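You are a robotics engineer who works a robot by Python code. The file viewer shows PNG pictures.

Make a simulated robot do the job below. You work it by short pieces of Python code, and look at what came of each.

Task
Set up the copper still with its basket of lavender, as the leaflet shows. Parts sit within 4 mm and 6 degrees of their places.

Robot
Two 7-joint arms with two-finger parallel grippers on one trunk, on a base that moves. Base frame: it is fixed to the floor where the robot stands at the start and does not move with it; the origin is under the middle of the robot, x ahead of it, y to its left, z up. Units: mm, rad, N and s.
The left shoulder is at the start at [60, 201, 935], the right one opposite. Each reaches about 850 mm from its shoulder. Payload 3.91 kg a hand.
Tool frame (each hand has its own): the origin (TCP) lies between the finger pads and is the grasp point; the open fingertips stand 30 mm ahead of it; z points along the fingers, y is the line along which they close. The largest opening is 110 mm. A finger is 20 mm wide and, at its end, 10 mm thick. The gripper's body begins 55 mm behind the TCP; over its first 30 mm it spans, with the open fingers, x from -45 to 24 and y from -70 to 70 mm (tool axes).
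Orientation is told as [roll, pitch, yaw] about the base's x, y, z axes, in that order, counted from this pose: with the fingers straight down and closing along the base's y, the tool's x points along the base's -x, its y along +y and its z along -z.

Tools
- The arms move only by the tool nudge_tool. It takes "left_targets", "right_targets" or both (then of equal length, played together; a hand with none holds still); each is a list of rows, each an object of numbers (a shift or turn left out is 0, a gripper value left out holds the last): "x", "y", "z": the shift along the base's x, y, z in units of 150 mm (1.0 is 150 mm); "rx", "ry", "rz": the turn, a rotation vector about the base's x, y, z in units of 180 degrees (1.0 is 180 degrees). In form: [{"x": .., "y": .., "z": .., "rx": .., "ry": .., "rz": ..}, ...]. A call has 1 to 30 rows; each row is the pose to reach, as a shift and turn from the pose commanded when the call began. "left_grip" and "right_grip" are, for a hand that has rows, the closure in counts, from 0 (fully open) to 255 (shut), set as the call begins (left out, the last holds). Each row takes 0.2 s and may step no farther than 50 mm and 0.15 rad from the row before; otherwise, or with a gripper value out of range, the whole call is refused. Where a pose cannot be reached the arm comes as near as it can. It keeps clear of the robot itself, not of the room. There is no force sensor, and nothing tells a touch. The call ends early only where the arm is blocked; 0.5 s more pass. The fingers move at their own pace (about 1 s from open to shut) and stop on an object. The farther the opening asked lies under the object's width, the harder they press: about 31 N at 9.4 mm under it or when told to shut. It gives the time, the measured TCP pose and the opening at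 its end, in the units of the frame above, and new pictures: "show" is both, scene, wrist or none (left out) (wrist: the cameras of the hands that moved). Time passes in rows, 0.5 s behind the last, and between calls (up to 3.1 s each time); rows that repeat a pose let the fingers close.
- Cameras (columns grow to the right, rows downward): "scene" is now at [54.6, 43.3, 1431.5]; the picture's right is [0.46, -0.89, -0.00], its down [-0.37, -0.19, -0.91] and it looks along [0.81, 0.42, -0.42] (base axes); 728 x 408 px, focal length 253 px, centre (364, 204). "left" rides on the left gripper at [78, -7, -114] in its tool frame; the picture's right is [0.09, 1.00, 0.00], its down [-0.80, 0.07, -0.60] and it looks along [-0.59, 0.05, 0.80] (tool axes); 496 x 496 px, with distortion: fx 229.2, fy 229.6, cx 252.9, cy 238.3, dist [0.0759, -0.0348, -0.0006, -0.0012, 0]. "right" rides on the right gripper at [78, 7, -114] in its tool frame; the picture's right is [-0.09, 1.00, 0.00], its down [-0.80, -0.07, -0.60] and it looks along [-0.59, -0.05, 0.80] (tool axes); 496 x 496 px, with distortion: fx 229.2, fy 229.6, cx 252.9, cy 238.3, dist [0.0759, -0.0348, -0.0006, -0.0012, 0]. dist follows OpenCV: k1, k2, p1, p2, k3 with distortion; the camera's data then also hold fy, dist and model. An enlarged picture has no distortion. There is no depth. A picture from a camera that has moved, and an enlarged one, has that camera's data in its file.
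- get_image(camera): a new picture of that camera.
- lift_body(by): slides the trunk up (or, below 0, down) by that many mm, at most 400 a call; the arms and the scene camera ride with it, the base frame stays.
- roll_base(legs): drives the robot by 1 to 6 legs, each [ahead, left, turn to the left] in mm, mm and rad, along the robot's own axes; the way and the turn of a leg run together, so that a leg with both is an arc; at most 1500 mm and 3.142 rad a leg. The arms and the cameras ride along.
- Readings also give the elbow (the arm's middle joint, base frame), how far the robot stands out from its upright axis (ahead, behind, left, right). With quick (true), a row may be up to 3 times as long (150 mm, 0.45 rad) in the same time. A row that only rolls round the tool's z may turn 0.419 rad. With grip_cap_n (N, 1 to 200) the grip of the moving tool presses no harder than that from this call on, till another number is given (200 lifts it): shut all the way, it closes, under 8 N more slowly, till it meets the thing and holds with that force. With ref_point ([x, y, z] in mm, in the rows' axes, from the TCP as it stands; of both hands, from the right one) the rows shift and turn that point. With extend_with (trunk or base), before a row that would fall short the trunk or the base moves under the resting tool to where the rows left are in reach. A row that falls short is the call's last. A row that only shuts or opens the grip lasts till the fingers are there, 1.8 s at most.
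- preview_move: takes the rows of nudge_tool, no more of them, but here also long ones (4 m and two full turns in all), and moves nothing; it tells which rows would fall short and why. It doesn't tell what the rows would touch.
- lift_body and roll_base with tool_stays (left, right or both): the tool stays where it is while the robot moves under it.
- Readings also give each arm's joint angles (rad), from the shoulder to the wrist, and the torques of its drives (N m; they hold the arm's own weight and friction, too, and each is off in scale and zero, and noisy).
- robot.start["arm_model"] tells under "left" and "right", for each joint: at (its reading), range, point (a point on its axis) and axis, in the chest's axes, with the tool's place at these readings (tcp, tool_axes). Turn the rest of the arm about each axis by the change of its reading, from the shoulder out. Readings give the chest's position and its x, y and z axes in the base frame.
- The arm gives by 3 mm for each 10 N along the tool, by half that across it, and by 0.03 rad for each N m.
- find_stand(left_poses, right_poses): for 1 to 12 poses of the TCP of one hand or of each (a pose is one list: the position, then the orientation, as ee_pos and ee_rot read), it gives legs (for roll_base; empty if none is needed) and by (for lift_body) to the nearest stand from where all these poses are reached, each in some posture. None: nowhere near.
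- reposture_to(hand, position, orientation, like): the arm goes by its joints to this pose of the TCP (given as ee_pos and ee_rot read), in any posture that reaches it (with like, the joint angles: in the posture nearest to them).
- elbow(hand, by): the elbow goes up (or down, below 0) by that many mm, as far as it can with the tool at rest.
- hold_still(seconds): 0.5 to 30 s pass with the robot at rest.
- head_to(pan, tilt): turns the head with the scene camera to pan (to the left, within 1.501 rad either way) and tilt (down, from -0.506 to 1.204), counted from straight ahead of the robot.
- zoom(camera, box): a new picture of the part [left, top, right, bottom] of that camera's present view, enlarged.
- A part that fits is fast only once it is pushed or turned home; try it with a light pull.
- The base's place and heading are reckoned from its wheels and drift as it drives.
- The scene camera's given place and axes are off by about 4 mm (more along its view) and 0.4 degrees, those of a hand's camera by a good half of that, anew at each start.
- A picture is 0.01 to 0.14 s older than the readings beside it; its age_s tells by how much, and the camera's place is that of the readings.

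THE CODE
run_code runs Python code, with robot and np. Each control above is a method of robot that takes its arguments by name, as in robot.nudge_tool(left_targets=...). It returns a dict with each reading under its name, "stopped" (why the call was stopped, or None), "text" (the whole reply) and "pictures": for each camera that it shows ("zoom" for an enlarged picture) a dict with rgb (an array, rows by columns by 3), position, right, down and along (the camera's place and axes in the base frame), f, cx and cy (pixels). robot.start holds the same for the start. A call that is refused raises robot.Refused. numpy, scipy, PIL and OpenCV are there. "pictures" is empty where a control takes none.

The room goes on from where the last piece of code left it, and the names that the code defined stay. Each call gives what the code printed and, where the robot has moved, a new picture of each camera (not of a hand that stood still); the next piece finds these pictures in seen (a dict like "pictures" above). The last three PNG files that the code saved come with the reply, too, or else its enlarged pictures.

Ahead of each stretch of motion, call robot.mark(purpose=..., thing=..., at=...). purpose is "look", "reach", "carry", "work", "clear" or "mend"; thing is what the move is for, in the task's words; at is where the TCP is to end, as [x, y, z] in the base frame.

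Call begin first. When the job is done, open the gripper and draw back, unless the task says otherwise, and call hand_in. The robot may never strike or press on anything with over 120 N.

Request:
begin()

```text
The code runs in /workdir/runs/start0.
time: 0.0
left_ee_pos: [360.7, 356.3, 1134.7]
left_ee_rot: [-0.001, 0.001, 0.0]
left_grip_width: 110.1
left_joint angles: [0.003, 0.002, -0.021, 1.258, -0.365, 1.854, -0.133]
left_joint torques: [-1.91, -4.92, 1.78, -5.29, -0.02, -0.14, 0.02]
left_elbow: [61.3, 317.1, 1254.5]
right_ee_pos: [426.9, -316.2, 1061.2]
right_ee_rot: [0.001, 0.001, 0.0]
right_grip_width: 109.8
right_joint angles: [-0.504, 0.192, -0.604, 1.349, -0.241, 1.6, -0.099]
right_joint torques: [-3.7, -5.08, 1.45, -4.33, 0.05, -0.01, 0.02]
right_elbow: [115.6, -284.2, 1258.2]
trunk travel left (down, up): [-379.0, 211.0]
robot x, y, heading: [1.2, 1.4, -0.003]
stands out: [473.0, 287.0, 427.0, 387.0]
chest position: [1.6, 0.5, 935.4]
chest axes: [[1.0, 0.0, -0.0013], [0.0, 1.0, -0.0001], [0.0013, 0.0001, 1.0]]
head pan, tilt: [0.48, 0.428]
at 0 s; pictures: scene, right, left
```

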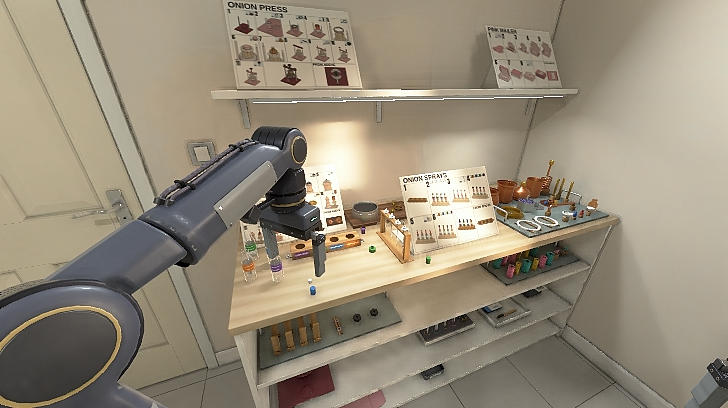

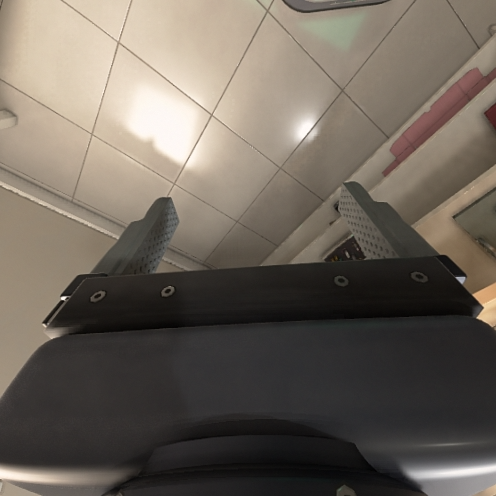

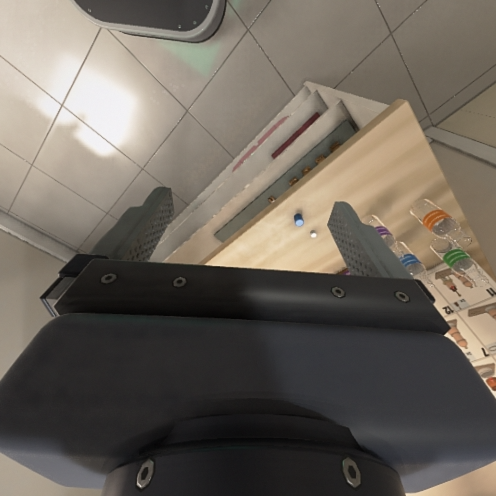

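```python
from PIL import Image
import os
def sv(p,name):
    Image.fromarray(p['rgb']).save(name)
for i,b in enumerate([[485,140,625,250],[235,150,375,270],[395,160,510,260]]):
    r=robot.zoom(camera='scene',box=b)
    p=r['pictures']['zoom']; print(p['rgb'].shape,{k:v for k,v in p.items() if k!='rgb'})
    sv(p,f'z{i}.png')
print(robot.start.keys()); print(robot.start['arm_model'])
```

```text
(408, 728, 3) {'position': array([  54.6,   43.3, 1431.5]), 'right': array([ 4.622e-01, -8.868e-01, -5.000e-04]), 'down': array([-0.3691, -0.1919, -0.9093]), 'along': array([ 0.8063,  0.4204, -0.416 ]), 'f': 937.1, 'cx': -344.4, 'cy': 237.4, 'age_s': 0.033}
(408, 728, 3) {'position': array([  54.6,   43.3, 1431.5]), 'right': array([ 4.622e-01, -8.868e-01, -5.000e-04]), 'down': array([-0.3691, -0.1919, -0.9093]), 'along': array([ 0.8063,  0.4204, -0.416 ]), 'f': 859.0, 'cx': 564.6, 'cy': 183.6, 'age_s': 0.033}
(408, 728, 3) {'position': array([  54.6,   43.3, 1431.5]), 'right': array([ 4.622e-01, -8.868e-01, -5.000e-04]), 'down': array([-0.3691, -0.1919, -0.9093]), 'along': array([ 0.8063,  0.4204, -0.416 ]), 'f': 1030.8, 'cx': 2.9, 'cy': 179.5, 'age_s': 0.033}
dict_keys(['stopped', 'text', 'time', 'left_ee_pos', 'left_ee_rot', 'left_grip_width', 'left_joint angles', 'left_joint torques', 'left_elbow', 'right_ee_pos', 'right_ee_rot', 'right_grip_width', 'right_joint angles', 'right_joint torques', 'right_elbow', 'trunk travel left (down, up)', 'robot x, y, heading', 'stands out', 'chest position', 'chest axes', 'head pan, tilt', 'pictures', 'arm_model'])
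{'left': {'at': [0.00384, 0.00227, -0.02025, 1.25821, -0.36495, 1.85319, -0.13177], 'range': [[-2.25147, 2.25147], [-1.46608, 2.05949], [-2.56563, 2.56563], [0.03491, 2.6529], [-2.86234, 2.86234], [-2.00713, 2.00713], [-3.00197, 3.00197]], 'point': [[59.0, 146.1, -150.9], [58.8, 201.3, 0.3], [58.9, 236.0, 95.6], [59.2, 317.1, 317.9], [154.2, 329.7, 345.8], [356.1, 356.5, 405.3], [356.2, 356.5, 335.3]], 'axis': [[-0.0012, 0.3428, 0.9394], [-0.0034, 0.9394, -0.3428], [-0.0012, -0.3428, -0.9394], [-0.0237, 0.9392, -0.3427], [-0.9516, -0.1262, -0.2802], [-0.1314, 0.9913, 0.0], [-0.0015, -0.0001, 1.0]], 'slides': [False, False, False, False, False, False, False], 'tcp': [356.4, 356.5, 200.3], 'tool_axes': [[-1.0, 0.0, -0.0015], [0.0, 1.0, 0.0002], [0.0015, 0.0001, -1.0]]}, 'right': {'at': [-0.50475, 0.19181, -0.60301, 1.34984, -0.24033, 1.60047, -0.09931], 'range': [[-2.25147, 2.25147], [-1.46608, 2.05949], [-2.56563, 2.56563], [0.03491, 2.6529], [-2.86234, 2.86234], [-2.00713, 2.00713], [-3.00197, 3.00197]], 'point': [[59.0, -146.3, -150.9], [58.8, -201.5, 0.3], [75.6, -226.9, 97.0], [114.8, -286.1, 322.7], [214.1, -296.0, 325.8], [425.1, -317.0, 332.4], [425.2, -317.0, 262.4]], 'axis': [[0.0012, 0.343, -0.9393], [-0.484, 0.8222, 0.2996], [0.1656, -0.2502, 0.9539], [0.0888, 0.9671, 0.2382], [0.9946, -0.099, 0.0312], [0.099, 0.9951, 0.0003], [0.0016, 0.0001, -1.0]], 'slides': [False, False, False, False, False, False, False], 'tcp': [425.5, -317.0, 127.4], 'tool_axes': [[-1.0, -0.0001, -0.0016], [-0.0001, 1.0, 0.0001], [0.0016, 0.0001, -1.0]]}}
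at 0 s; pictures: z0.png, z1.png, z2.png
```

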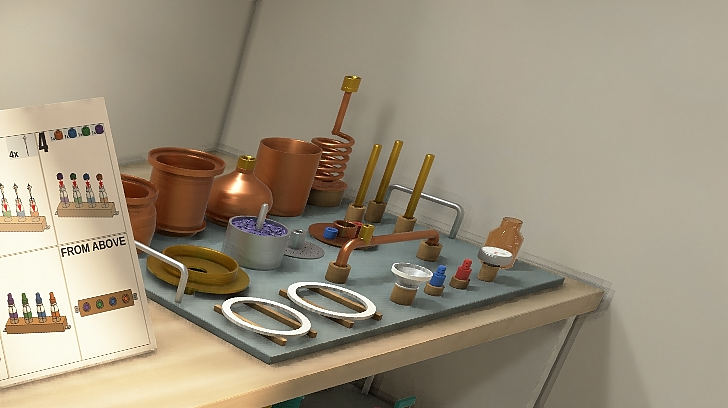

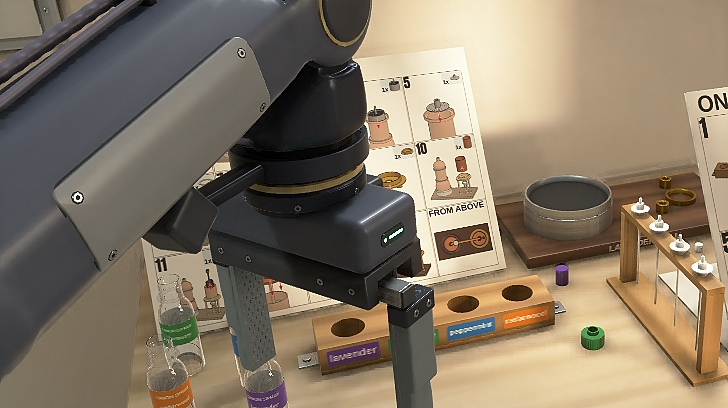

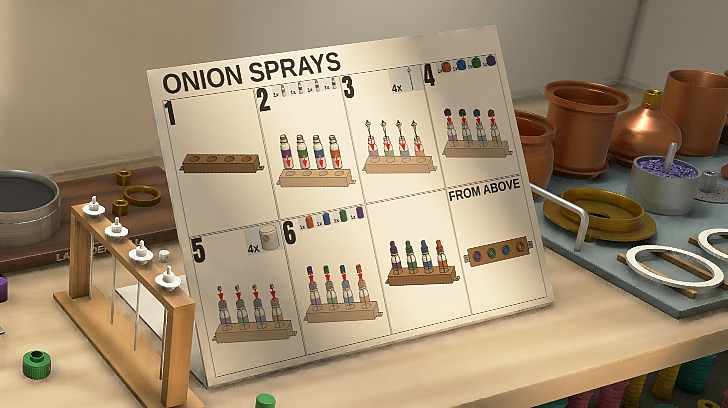

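```python
import cv2, pickle
from scipy.spatial.transform import Rotation as Rot
np.set_printoptions(precision=1,suppress=True,linewidth=160)
def ray(p,u,v):
    if 'dist' in p and p['dist'] is not None:
        K=np.array([[p['f'],0,p['cx']],[0,p.get('fy',p['f']),p['cy']],[0,0,1]])
        x,y=cv2.undistortPoints(np.array([[[u,v]]],float),K,np.array(p['dist'],float))[0,0]
    else:
        x=(u-p['cx'])/p['f']; y=(v-p['cy'])/p['f']
    d=x*np.array(p['right'])+y*np.array(p['down'])+np.array(p['along'])
    return np.array(p['position'],float),d/np.linalg.norm(d)
def onz(p,u,v,z):
    o,d=ray(p,u,v); return o+d*(z-o[2])/d[2]
def tri(*obs):
    A=np.zeros((3,3));b=np.zeros(3);rs=[]
    for p,u,v in obs:
        o,d=ray(p,u,v);M=np.eye(3)-np.outer(d,d);A+=M;b+=M@o;rs.append((o,M))
    X=np.linalg.solve(A,b)
    return X,[round(float(np.linalg.norm(M@(X-o))),1) for o,M in rs]
def proj(p,X):
    X=np.atleast_2d(np.array(X,float))-np.array(p['position'])
    c=np.stack([X@np.array(p['right']),X@np.array(p['down']),X@np.array(p['along'])],1)
    x=c[:,0]/c[:,2];y=c[:,1]/c[:,2]
    if 'dist' in p and p['dist'] is not None:
        k1,k2,p1,p2,k3=p['dist'];r2=x*x+y*y;s=1+k1*r2+k2*r2*r2+k3*r2**3
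        x,y=x*s+2*p1*x*y+p2*(r2+2*x*x),y*s+p1*(r2+2*y*y)+2*p2*x*y
    return np.stack([p['f']*x+p['cx'],p.get('fy',p['f'])*y+p['cy']],1)
S0=robot.start['pictures']
print({k:v for k,v in S0['left'].items() if k!='rgb'})
print(tri((S0['scene'],312,289),(S0['left'],298,219)))
print(tri((S0['scene'],228,331),(S0['left'],405,99)))
print(tri((S0['scene'],310,281),(S0['left'],313,234)))
for z in (830,850,870):
    print(z,[onz(S0['scene'],u,v,z) for u,v in [(228,331),(620,216),(365,222),(530,236),(608,215),(440,250)]])
r=robot.zoom(camera='scene',box=[330,185,420,245]);sv(r['pictures']['zoom'],'z0.png')
r=robot.zoom(camera='scene',box=[480,240,590,300]);sv(r['pictures']['zoom'],'z1.png')
r=robot.zoom(camera='scene',box=[400,100,728,408]);sv(r['pictures']['zoom'],'z2.png')
```

```text
{'position': array([ 280.5,  350. , 1250.1]), 'right': array([-0.1,  1. ,  0. ]), 'down': array([0.8, 0.1, 0.6]), 'along': array([ 0.6,  0.1, -0.8]), 'f': 229.2, 'cx': 252.9, 'cy': 238.3, 'fy': 229.6, 'dist': array([ 0.1, -0. , -0. , -0. ,  0. ]), 'model': 'radial', 'age_s': 0.031}
(array([502.3, 455.1, 879.5]), [1.0, 1.0])
(array([303.8, 578.4, 847.7]), [0.9, 0.9])
(array([548.2, 500.6, 856.8]), [0.2, 0.2])
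830 [array([310.9, 595.5, 830. ]), array([1699.6, -594.5,  830. ]), array([1032.7,  547.7,  830. ]), array([1257.9, -168. ,  830. ]), array([1685.6, -543. ,  830. ]), array([962.6, 166. , 830. ])]
850 [array([302.3, 577.1, 850. ]), array([1644.9, -573.3,  850. ]), array([1000.2,  531. ,  850. ]), array([1217.9, -160.9,  850. ]), array([1631.4, -523.5,  850. ]), array([932.4, 161.9, 850. ])]
870 [array([293.8, 558.8, 870. ]), array([1590.2, -552.1,  870. ]), array([967.7, 514.2, 870. ]), array([1177.9, -153.9,  870. ]), array([1577.1, -504. ,  870. ]), array([902.2, 157.8, 870. ])]
at 0 s; pictures: z0.png, z1.png, z2.png
```

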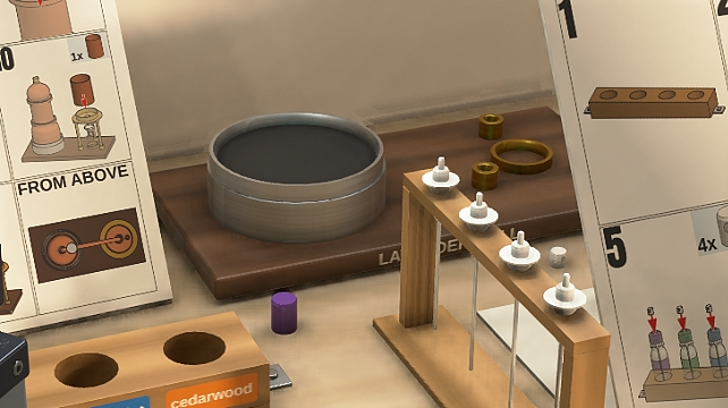

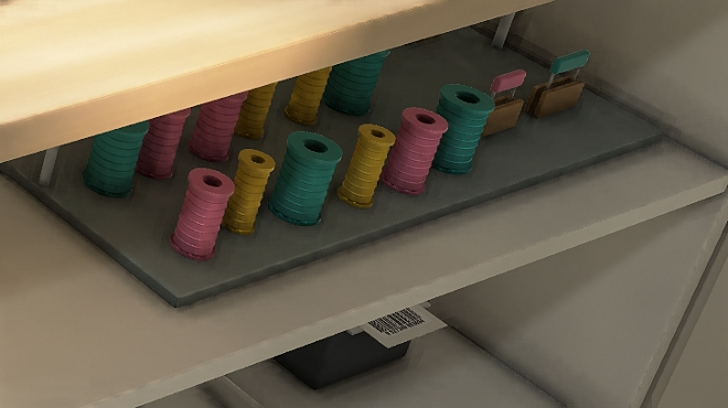

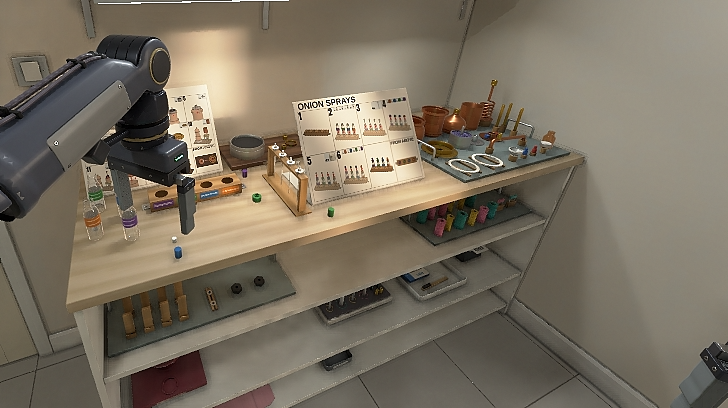

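```python
def leg_to(cur,goal):
    x,y,h=cur; dx,dy=goal[0]-x,goal[1]-y; th=goal[2]-h
    b=np.array([np.cos(h)*dx+np.sin(h)*dy,-np.sin(h)*dx+np.cos(h)*dy])
    if abs(th)<1e-4: return [float(b[0]),float(b[1]),float(th)]
    V=np.array([[np.sin(th),-(1-np.cos(th))],[1-np.cos(th),np.sin(th)]])/th
    a=np.linalg.solve(V,b); return [float(a[0]),float(a[1]),float(th)]
leg=leg_to([1.2,1.4,-0.003],[461,-191,0.862]);print(leg)
robot.mark(purpose='look',thing='leaflet and board of the copper still',at=[425,315,1135])
r=robot.roll_base(legs=[leg]);print(r['text'])
```

```text
[348.6892792332953, -378.07027639767574, 0.865]
time: 3.3
left_ee_pos: [442.1, 294.7, 1134.7]
left_ee_rot: [-0.001, 0.001, 0.851]
left_grip_width: 110.1
left_joint angles: [0.003, 0.003, -0.021, 1.257, -0.365, 1.854, -0.133]
left_joint torques: [-1.92, -4.78, 1.88, -5.41, -0.04, -0.1, 0.02]
left_elbow: [274.1, 41.7, 1253.7]
right_ee_pos: [993.6, -98.2, 1062.1]
right_ee_rot: [0.0, 0.002, 0.85]
right_grip_width: 109.8
right_joint angles: [-0.504, 0.192, -0.602, 1.349, -0.241, 1.602, -0.099]
right_joint torques: [-3.63, -5.11, 1.37, -4.63, 0.07, 0.0, 0.04]
right_elbow: [762.0, -315.3, 1256.9]
trunk travel left (down, up): [-379.0, 211.0]
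robot x, y, heading: [470.9, -209.7, 0.849]
stands out: [473.0, 287.0, 427.0, 387.0]
chest position: [473.5, -209.8, 935.5]
chest axes: [[0.6595, 0.7517, -0.0014], [-0.7517, 0.6595, -0.0001], [0.0009, 0.0011, 1.0]]
head pan, tilt: [0.48, 0.428]
at 3 s; pictures: scene, right, left
```

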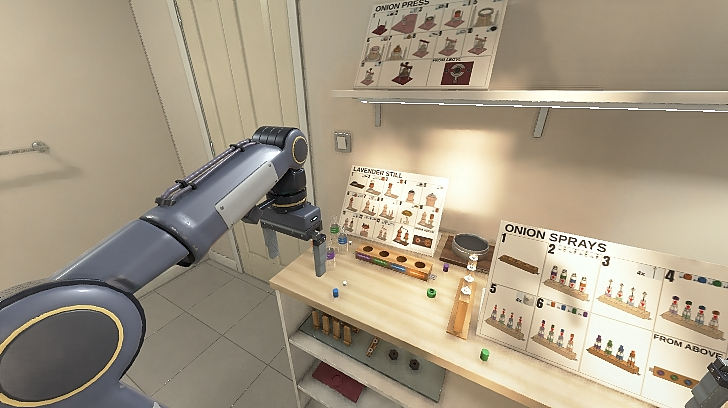

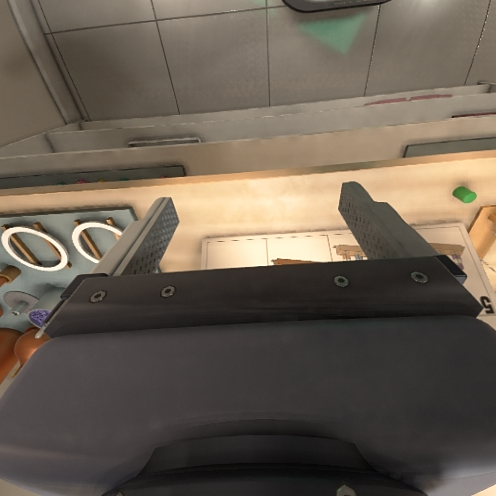

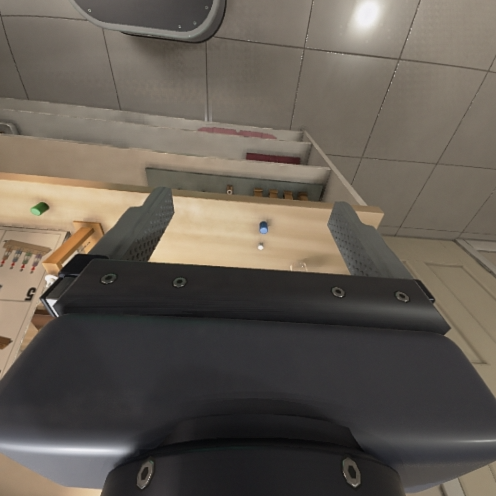

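```python
S1=dict(seen)
def zm(box,cam='scene',name=None,up=1):
    r=robot.zoom(camera=cam,box=[float(b) for b in box]);p=r['pictures']['zoom']
    if name:
        im=Image.fromarray(p['rgb'])
        if up!=1: im=im.resize((int(im.width*up),int(im.height*up)),Image.LANCZOS)
        im.save(name)
    return p
a=zm([330,160,460,260],name='z0.png',up=2)
b=zm([340,165,400,210],name='z1.png',up=2)
c=zm([390,170,450,215],name='z2.png',up=2)
print(a['f'],b['f'])
```

```text
1030.8 2290.7
at 3 s; pictures: z0.png, z1.png, z2.png
```

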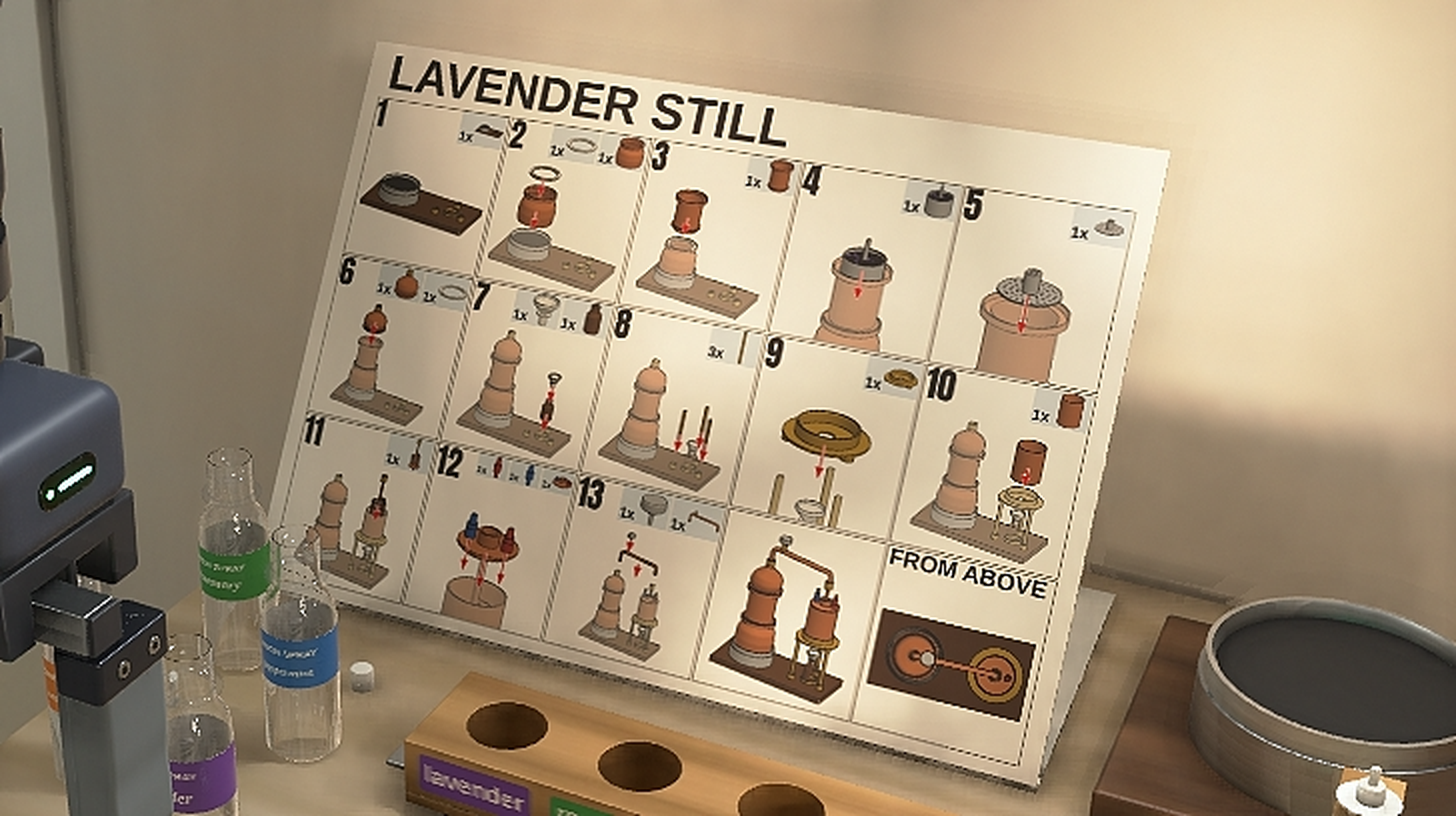

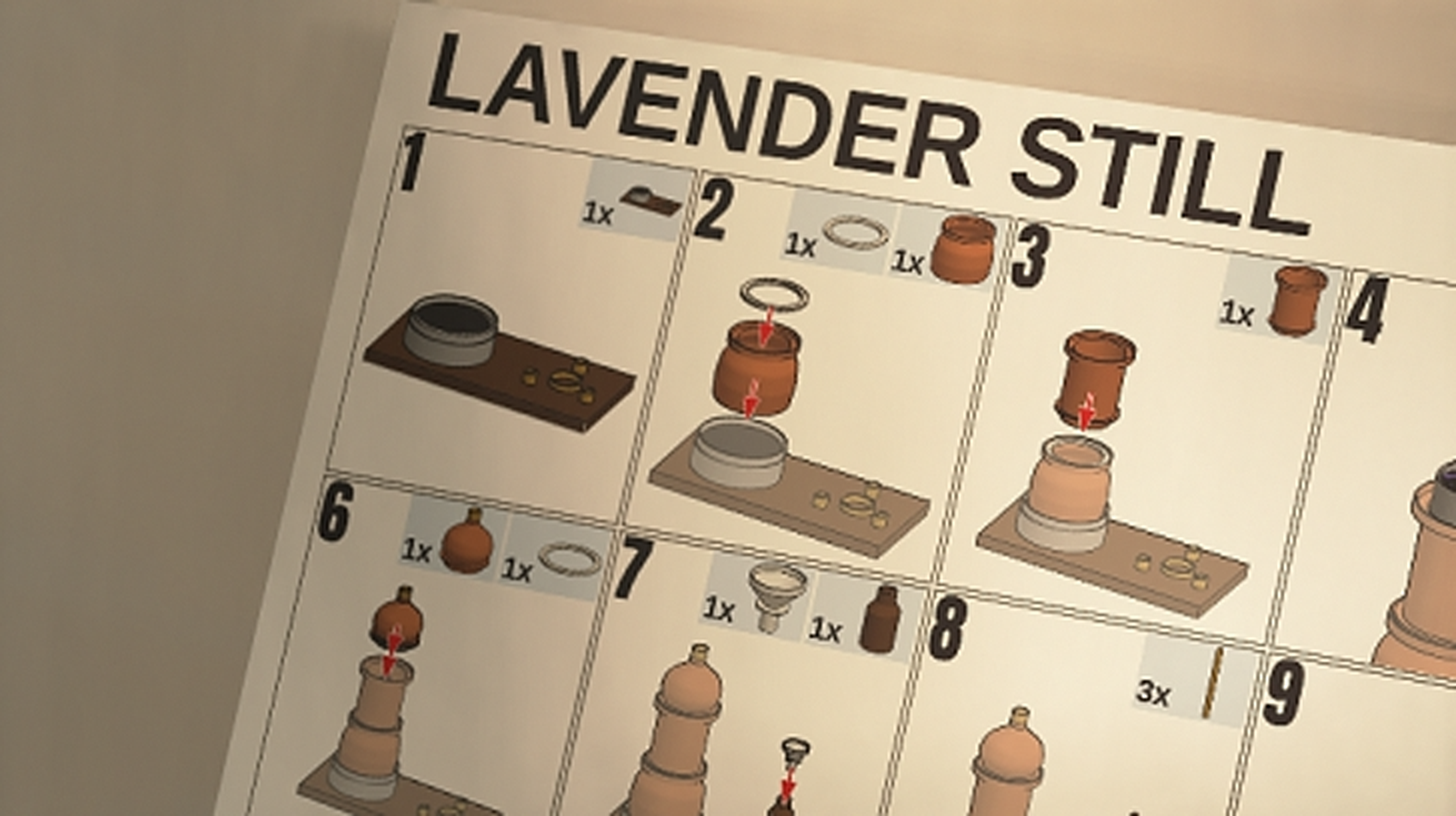

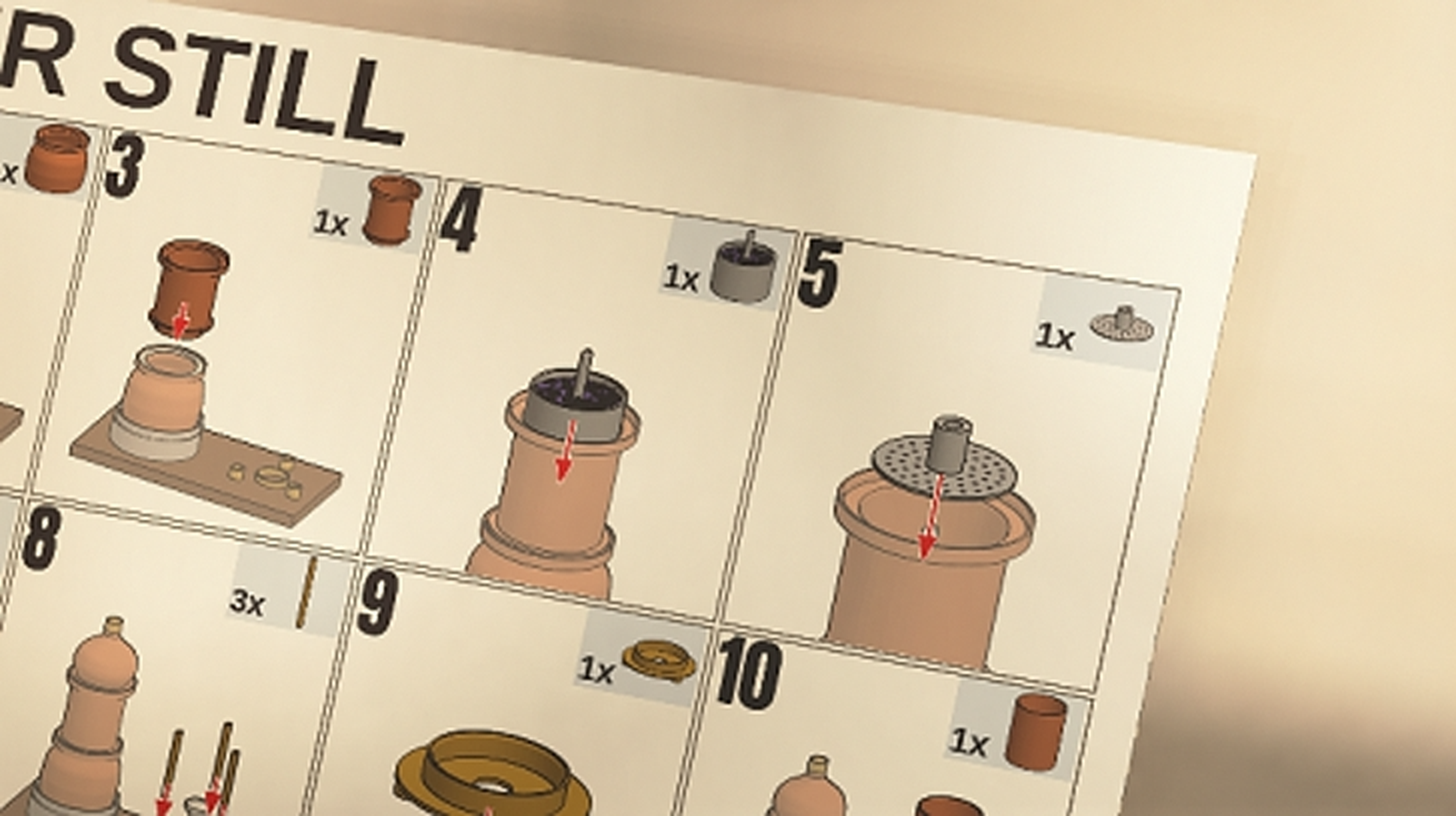

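```python
b=zm([335,195,400,240],name='z0.png',up=2)
c=zm([380,205,445,255],name='z1.png',up=2)
d=zm([435,220,515,280],name='z2.png',up=2)
```

```text
at 3 s; pictures: z0.png, z1.png, z2.png
```

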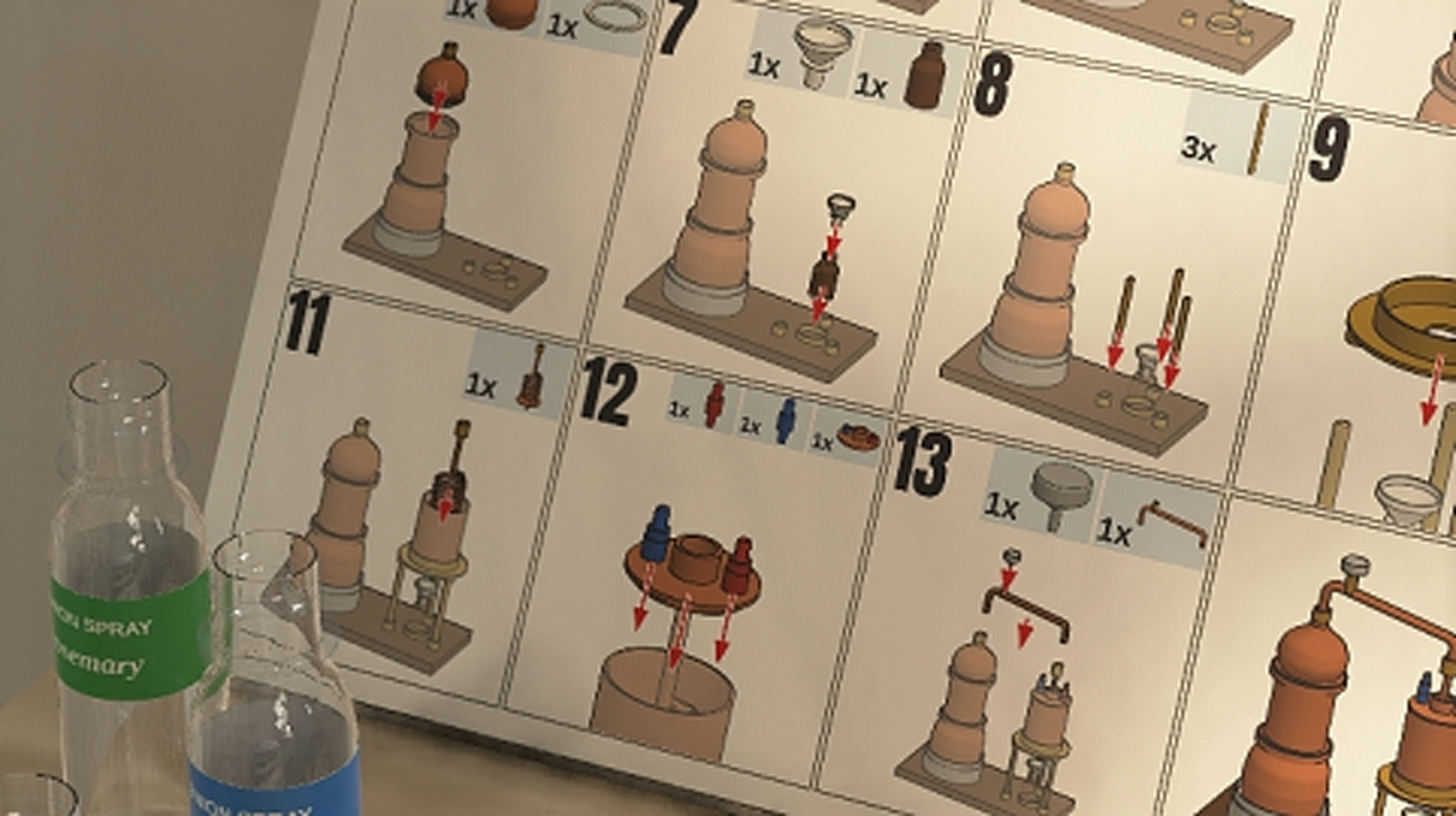

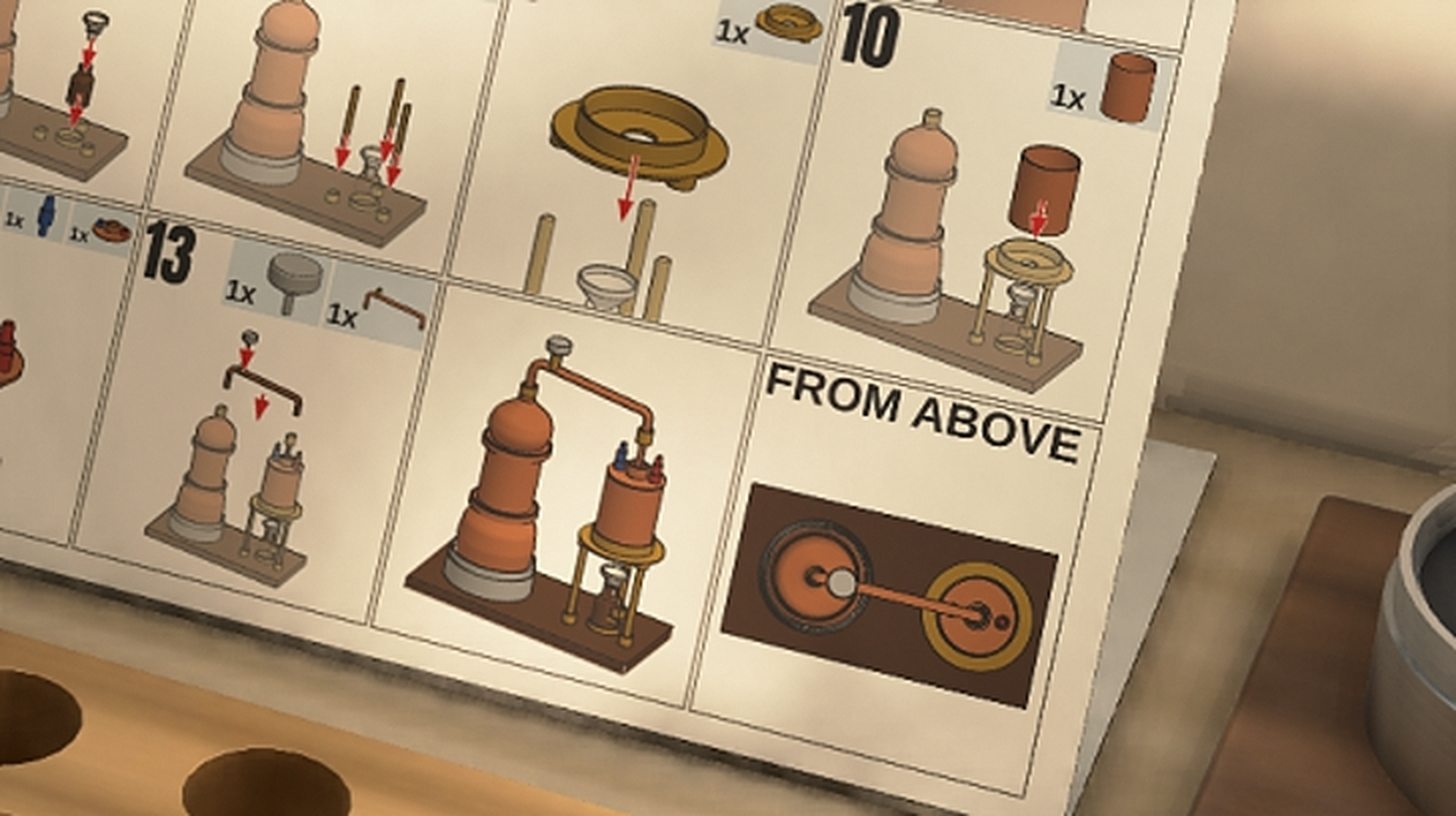

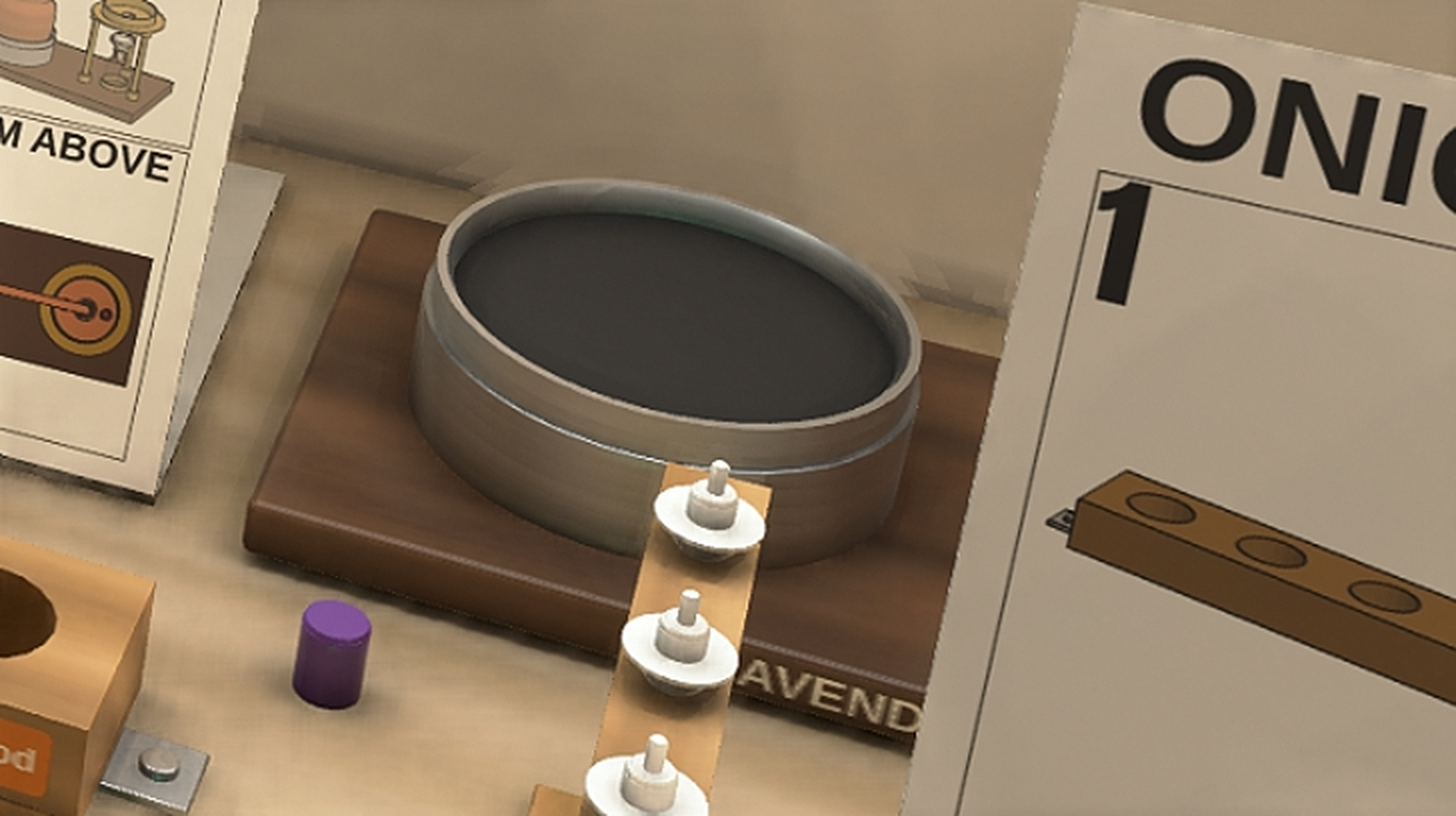

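```python
Z1={'a':a,'d':d}
H=0.862; O=np.array([302,577,0.])
def B(P):
    P=np.array(P,float)-O
    return np.array([np.cos(H)*P[0]+np.sin(H)*P[1],-np.sin(H)*P[0]+np.cos(H)*P[1],P[2]])
def T(*o):
    X,e=tri(*o);return B(X),e
s0,s1=S0['scene'],S1['scene']
print('shelf corner',T((s0,211,92),(s1,331,92)))
print('onion TL',T((s0,399,177),(s1,501,220)))
print('onion BL',T((s0,413,254),(s1,476,335)))
print('table corner',T((s0,228,331),(s1,270,281)))
print('green',T((s0,428,258),(s1,485,352)))
print('lav TR',T((s0,332,163),(s1,449,178)))
print('heater',T((s0,365,207),(s1,471,242)))
print('cam',B(s1['position']))
robot.mark(purpose='look',thing='tray of still parts',at=[993,-98,1062])
r=robot.head_to(pan=-0.35,tilt=0.6)
```

```text
shelf corner (array([ 410.5,  -37.7, 1420.7]), [1.0, 1.0])
onion TL (array([ 292.8, -658.8, 1100.7]), [2.1, 2.1])
onion BL (array([ 133.7, -654.5,  824.7]), [5.3, 5.3])
table corner (array([ 37.4,  10.3, 813.9]), [1.4, 1.4])
green (array([  70. , -677.1,  846. ]), [2.5, 2.5])
lav TR (array([ 610.9, -463.7, 1097.8]), [2.5, 2.5])
heater (array([ 503.9, -594.5,  885.3]), [1.0, 1.0])
cam [-432.8 -599.8 1431.5]
at 5 s; pictures: scene
```

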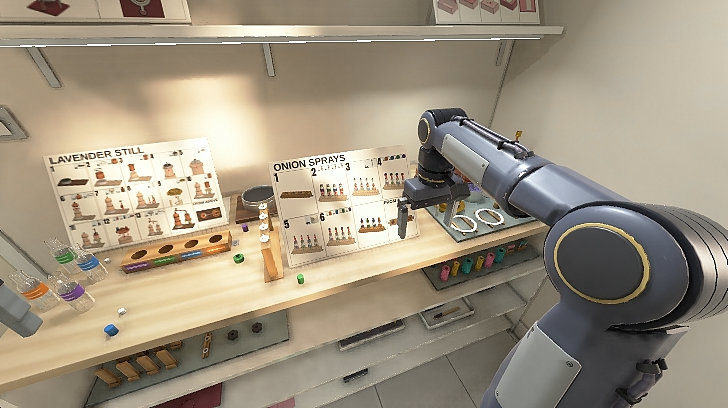

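```python
s2=seen['scene']
zs=zm([270,255,330,300],name='z0.png')
zr=zm([430,160,496,226],cam='right',name='z1.png')
zl=zm([0,170,80,250],cam='left',name='z2.png')
print(T((s2,300,279),(S1['right'],465,194),(S1['left'],39,209)))
print(T((s2,111,330),(S1['left'],264,228)))
print(T((s2,289,267),(S1['right'],495,206)))
```

```text
(array([  41.9, -670.3,  865.8]), [1.7, 2.9, 1.8])
(array([  54.2, -253.4,  862.8]), [0.2, 0.2])
(array([  48.1, -652.8,  904.1]), [8.7, 8.7])
at 5 s; pictures: z0.png, z1.png, z2.png
```

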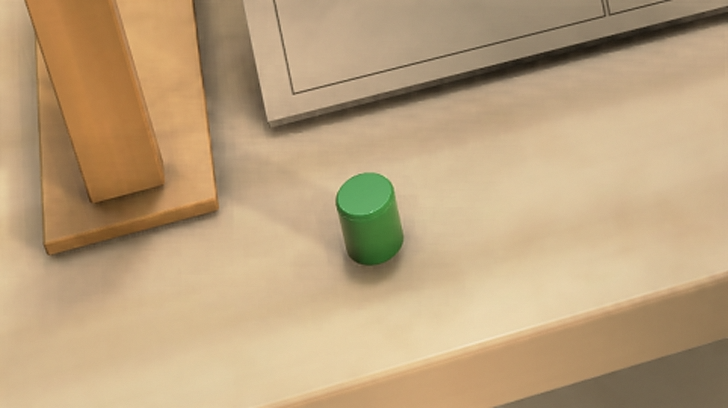

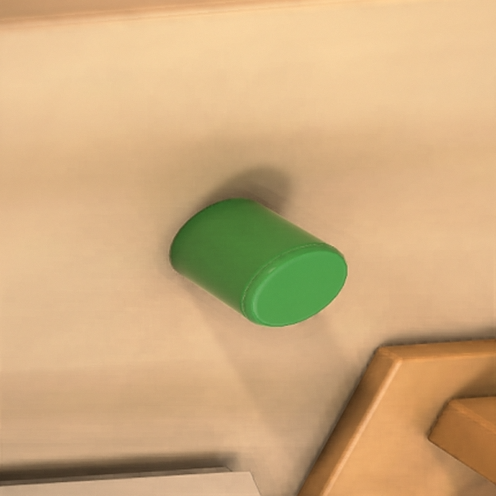

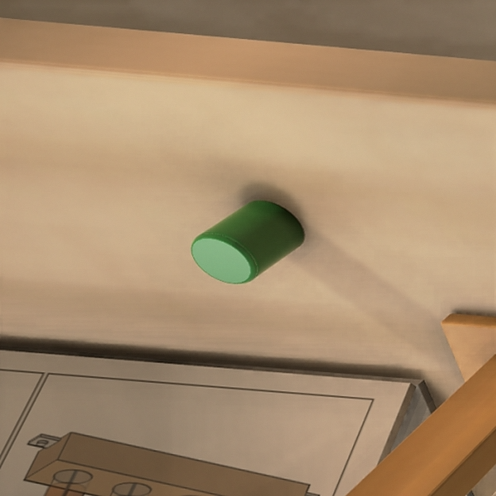

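```python
print('cap top',T((zs,365,194),(zr,301,285),(zl,221,260)))
print('rack base FR top',T((zs,217,205),(zr,380,346),(zl,445,320)))
print('leaflet corner',T((zs,269,123),(zr,251,473),(zl,424,381)))
ZT=850
def Z(p,u,v,z): return B(onz(p,u,v,z))
for nm,u,v in [('edge',0,372),('edge',300,293),('edge',500,236),('onionBL',289,267),('onionBR',421,236),('lavBR',230,226),('board FL',236,223),('wall',232,195),('wall',480,170)]:
    print(nm,Z(s2,u,v,ZT))
d=Z1['d']
print('board FL bottom',Z(d,245/2,548/2,ZT),'FL top',Z(d,248/2,505/2,ZT+16),'BL top',Z(d,375/2,211/2,ZT+16),'front',Z(d,915/2,745/2,ZT),'wall',Z(d,245/2,137/2,ZT),Z(d,1000/2,312/2,ZT))
p=zm([225,130,425,280],name='z0.png',up=2); Z1['p']=p
p=zm([0,0,300,120],name='z1.png',up=2); Z1['q']=p
```

```text
cap top (array([  42.4, -670.8,  875.5]), [2.6, 2.7, 2.1])
rack base FR top (array([  71.4, -628.8,  855.8]), [2.1, 3.4, 2.5])
leaflet corner (array([  97.6, -645.7,  856.9]), [3.8, 2.6, 2.4])
edge [ 38.9 -71.3 850. ]
edge [  11.9 -664.1  850. ]
edge [   -1.  -1324.1   850. ]
onionBL [ 112.  -648.4  850. ]
onionBR [   92.6 -1077.4   850. ]
lavBR [ 375.9 -478.5  850. ]
board FL [ 386.5 -497.6  850. ]
wall [ 593.6 -475.5  850. ]
wall [  410.2 -1605.1   850. ]
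board FL bottom [ 378.3 -503.1  850. ] FL top [ 375.5 -502.5  866. ] BL top [ 545.9 -506.3  866. ] front [ 373.1 -670.6  850. ] wall [ 601.9 -456.9  850. ] [ 599.6 -683.6  850. ]
at 5 s; pictures: z0.png, z1.png
```

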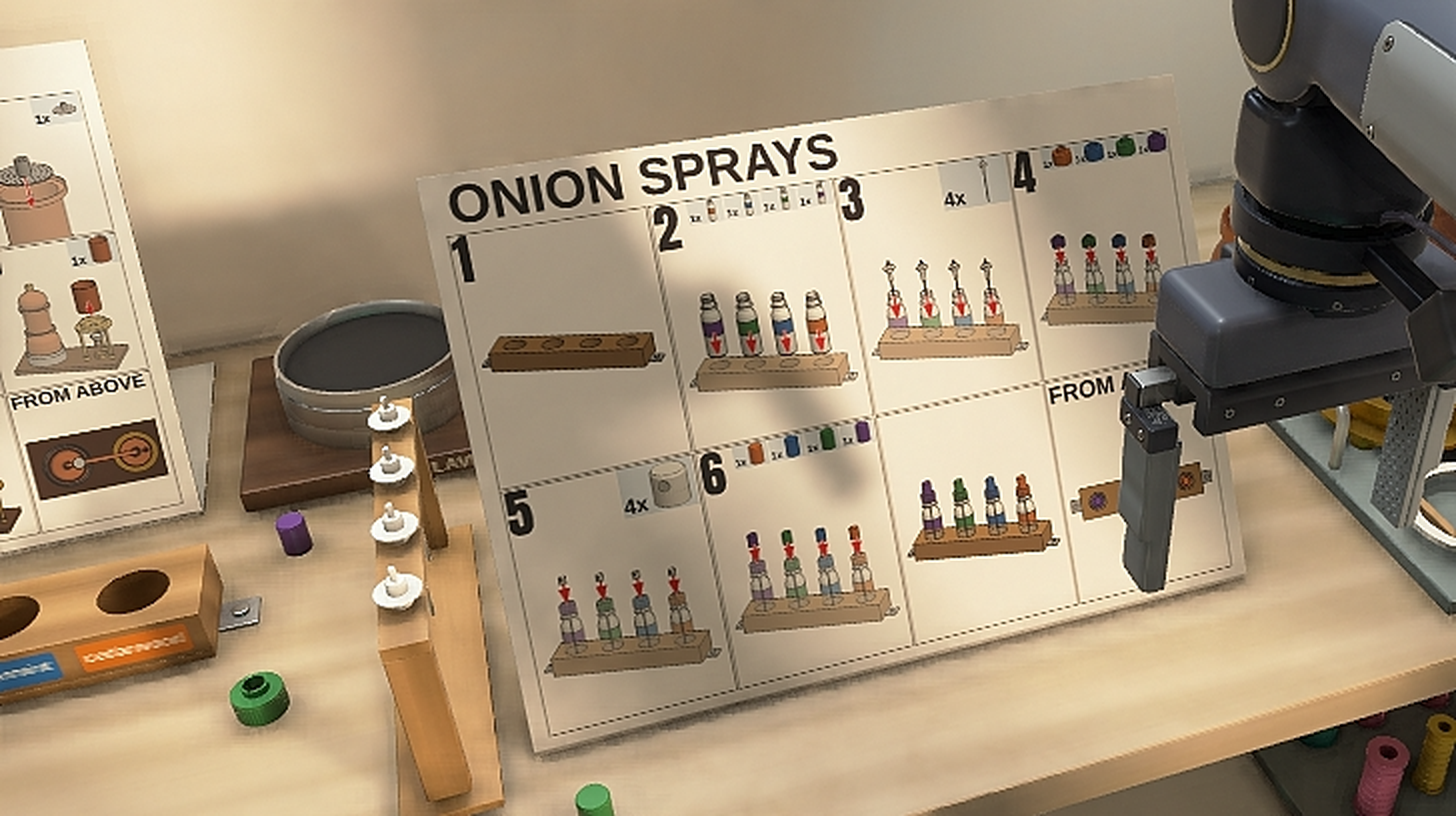

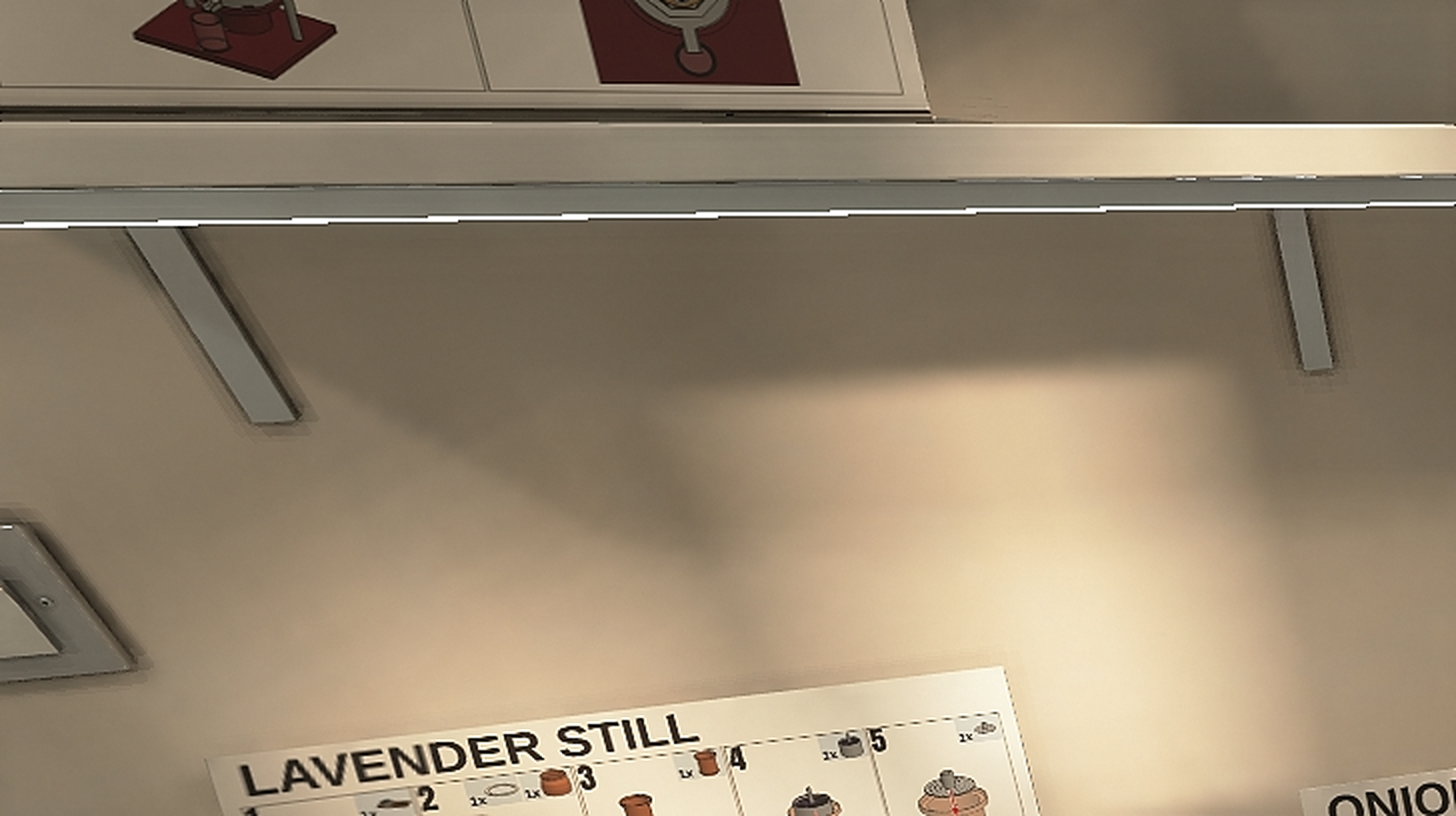

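```python
for z in (0,150,250,350):
    print(z,[onz(S0['left'],u,v,z)[:2] for u,v in [(75,5),(110,28),(150,36),(195,42),(215,32),(226,5)]],[onz(S0['right'],u,v,z)[:2] for u,v in [(283,0),(300,11),(340,9),(385,2)]])
a=zm([60,0,240,90],cam='left',name='z0.png')
p=Z1['p']
# leaflet top: same Y as its bottom corner
def onY(p,u,v,Y):
    o,d=ray(p,u,v);o2=B(o);d2=B(o+d)-o2;return o2+d2*(Y-o2[1])/d2[1]
def onX(p,u,v,X):
    o,d=ray(p,u,v);o2=B(o);d2=B(o+d)-o2;return o2+d2*(X-o2[0])/d2[0]
print(Z(p,535/2,753/2,850),Z(p,1245/2,577/2,850))
print('TR',onY(p,1171/2,75/2,-1075))
for X in (200,230,260):print('TL',onX(p,417/2,177/2,X),onX(p,1171/2,75/2,X-10))
q=Z1['q']
for X in (360,380,400):print('shelf',onX(q,600,62,X),onX(q,600,90,X),onX(q,600,104,X+20))
print('bracket',onX(q,1318/2,372/2,595))
print(robot.preview_move(right_targets=[{'z':0.5}]))
```

```text
0 [array([ 167.3, -333.3]), array([ 226.1, -217. ]), array([235.8, -64.9]), array([236.7, 112.7]), array([199.2, 193.9]), array([119.5, 236.4])] [array([ 186.2, -186.1]), array([ 219.6, -125.4]), array([227.3,  17.6]), array([222.3, 175.1])]
150 [array([ 180.9, -251.3]), array([ 232.6, -149. ]), array([241.2, -15.1]), array([242. , 141.2]), array([208.9, 212.6]), array([138.9, 250.1])] [array([ 207.1, -201.8]), array([ 236.3, -148.9]), array([243. , -24.1]), array([238.6, 113.4])]
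250 [array([ 189.9, -196.7]), array([ 237. , -103.6]), array([244.8,  18.1]), array([245.5, 160.2]), array([215.4, 225.1]), array([151.7, 259.1])] [array([ 221.1, -212.3]), array([ 247.4, -164.5]), array([253.4, -51.8]), array([249.5,  72.2])]
350 [array([ 199., -142.]), array([241.3, -58.3]), array([248.3,  51.3]), array([249. , 179.1]), array([221.9, 237.6]), array([164.6, 268.2])] [array([ 235. , -222.8]), array([ 258.5, -180.1]), array([263.9, -79.6]), array([260.4,  31.1])]
[ 106.1 -649.1  850. ] [   93.6 -1074.2   850. ]
TR [  241.6 -1075.   1117.7]
TL [ 200.  -654.7 1140.7] [  190.  -1044.3  1140.5]
TL [ 230.  -653.8 1127.7] [  220.  -1062.2  1127.2]
TL [ 260.  -652.9 1114.6] [  250.  -1080.   1113.9]
shelf [ 360.  -675.5 1425.1] [ 360.  -669.9 1402.1] [ 380.  -666.8 1389.6]
shelf [ 380.  -675.5 1425.4] [ 380.  -669.8 1401.7] [ 400.  -666.6 1388.9]
shelf [ 400.  -675.6 1425.6] [ 400.  -669.7 1401.4] [ 420.  -666.5 1388.3]
bracket [ 595.  -719.8 1282.6]
{'stopped': None, 'text': 'every row is in reach', 'every row is in reach': '', 'pictures': {}}
at 5 s; pictures: scene, z0.png
```

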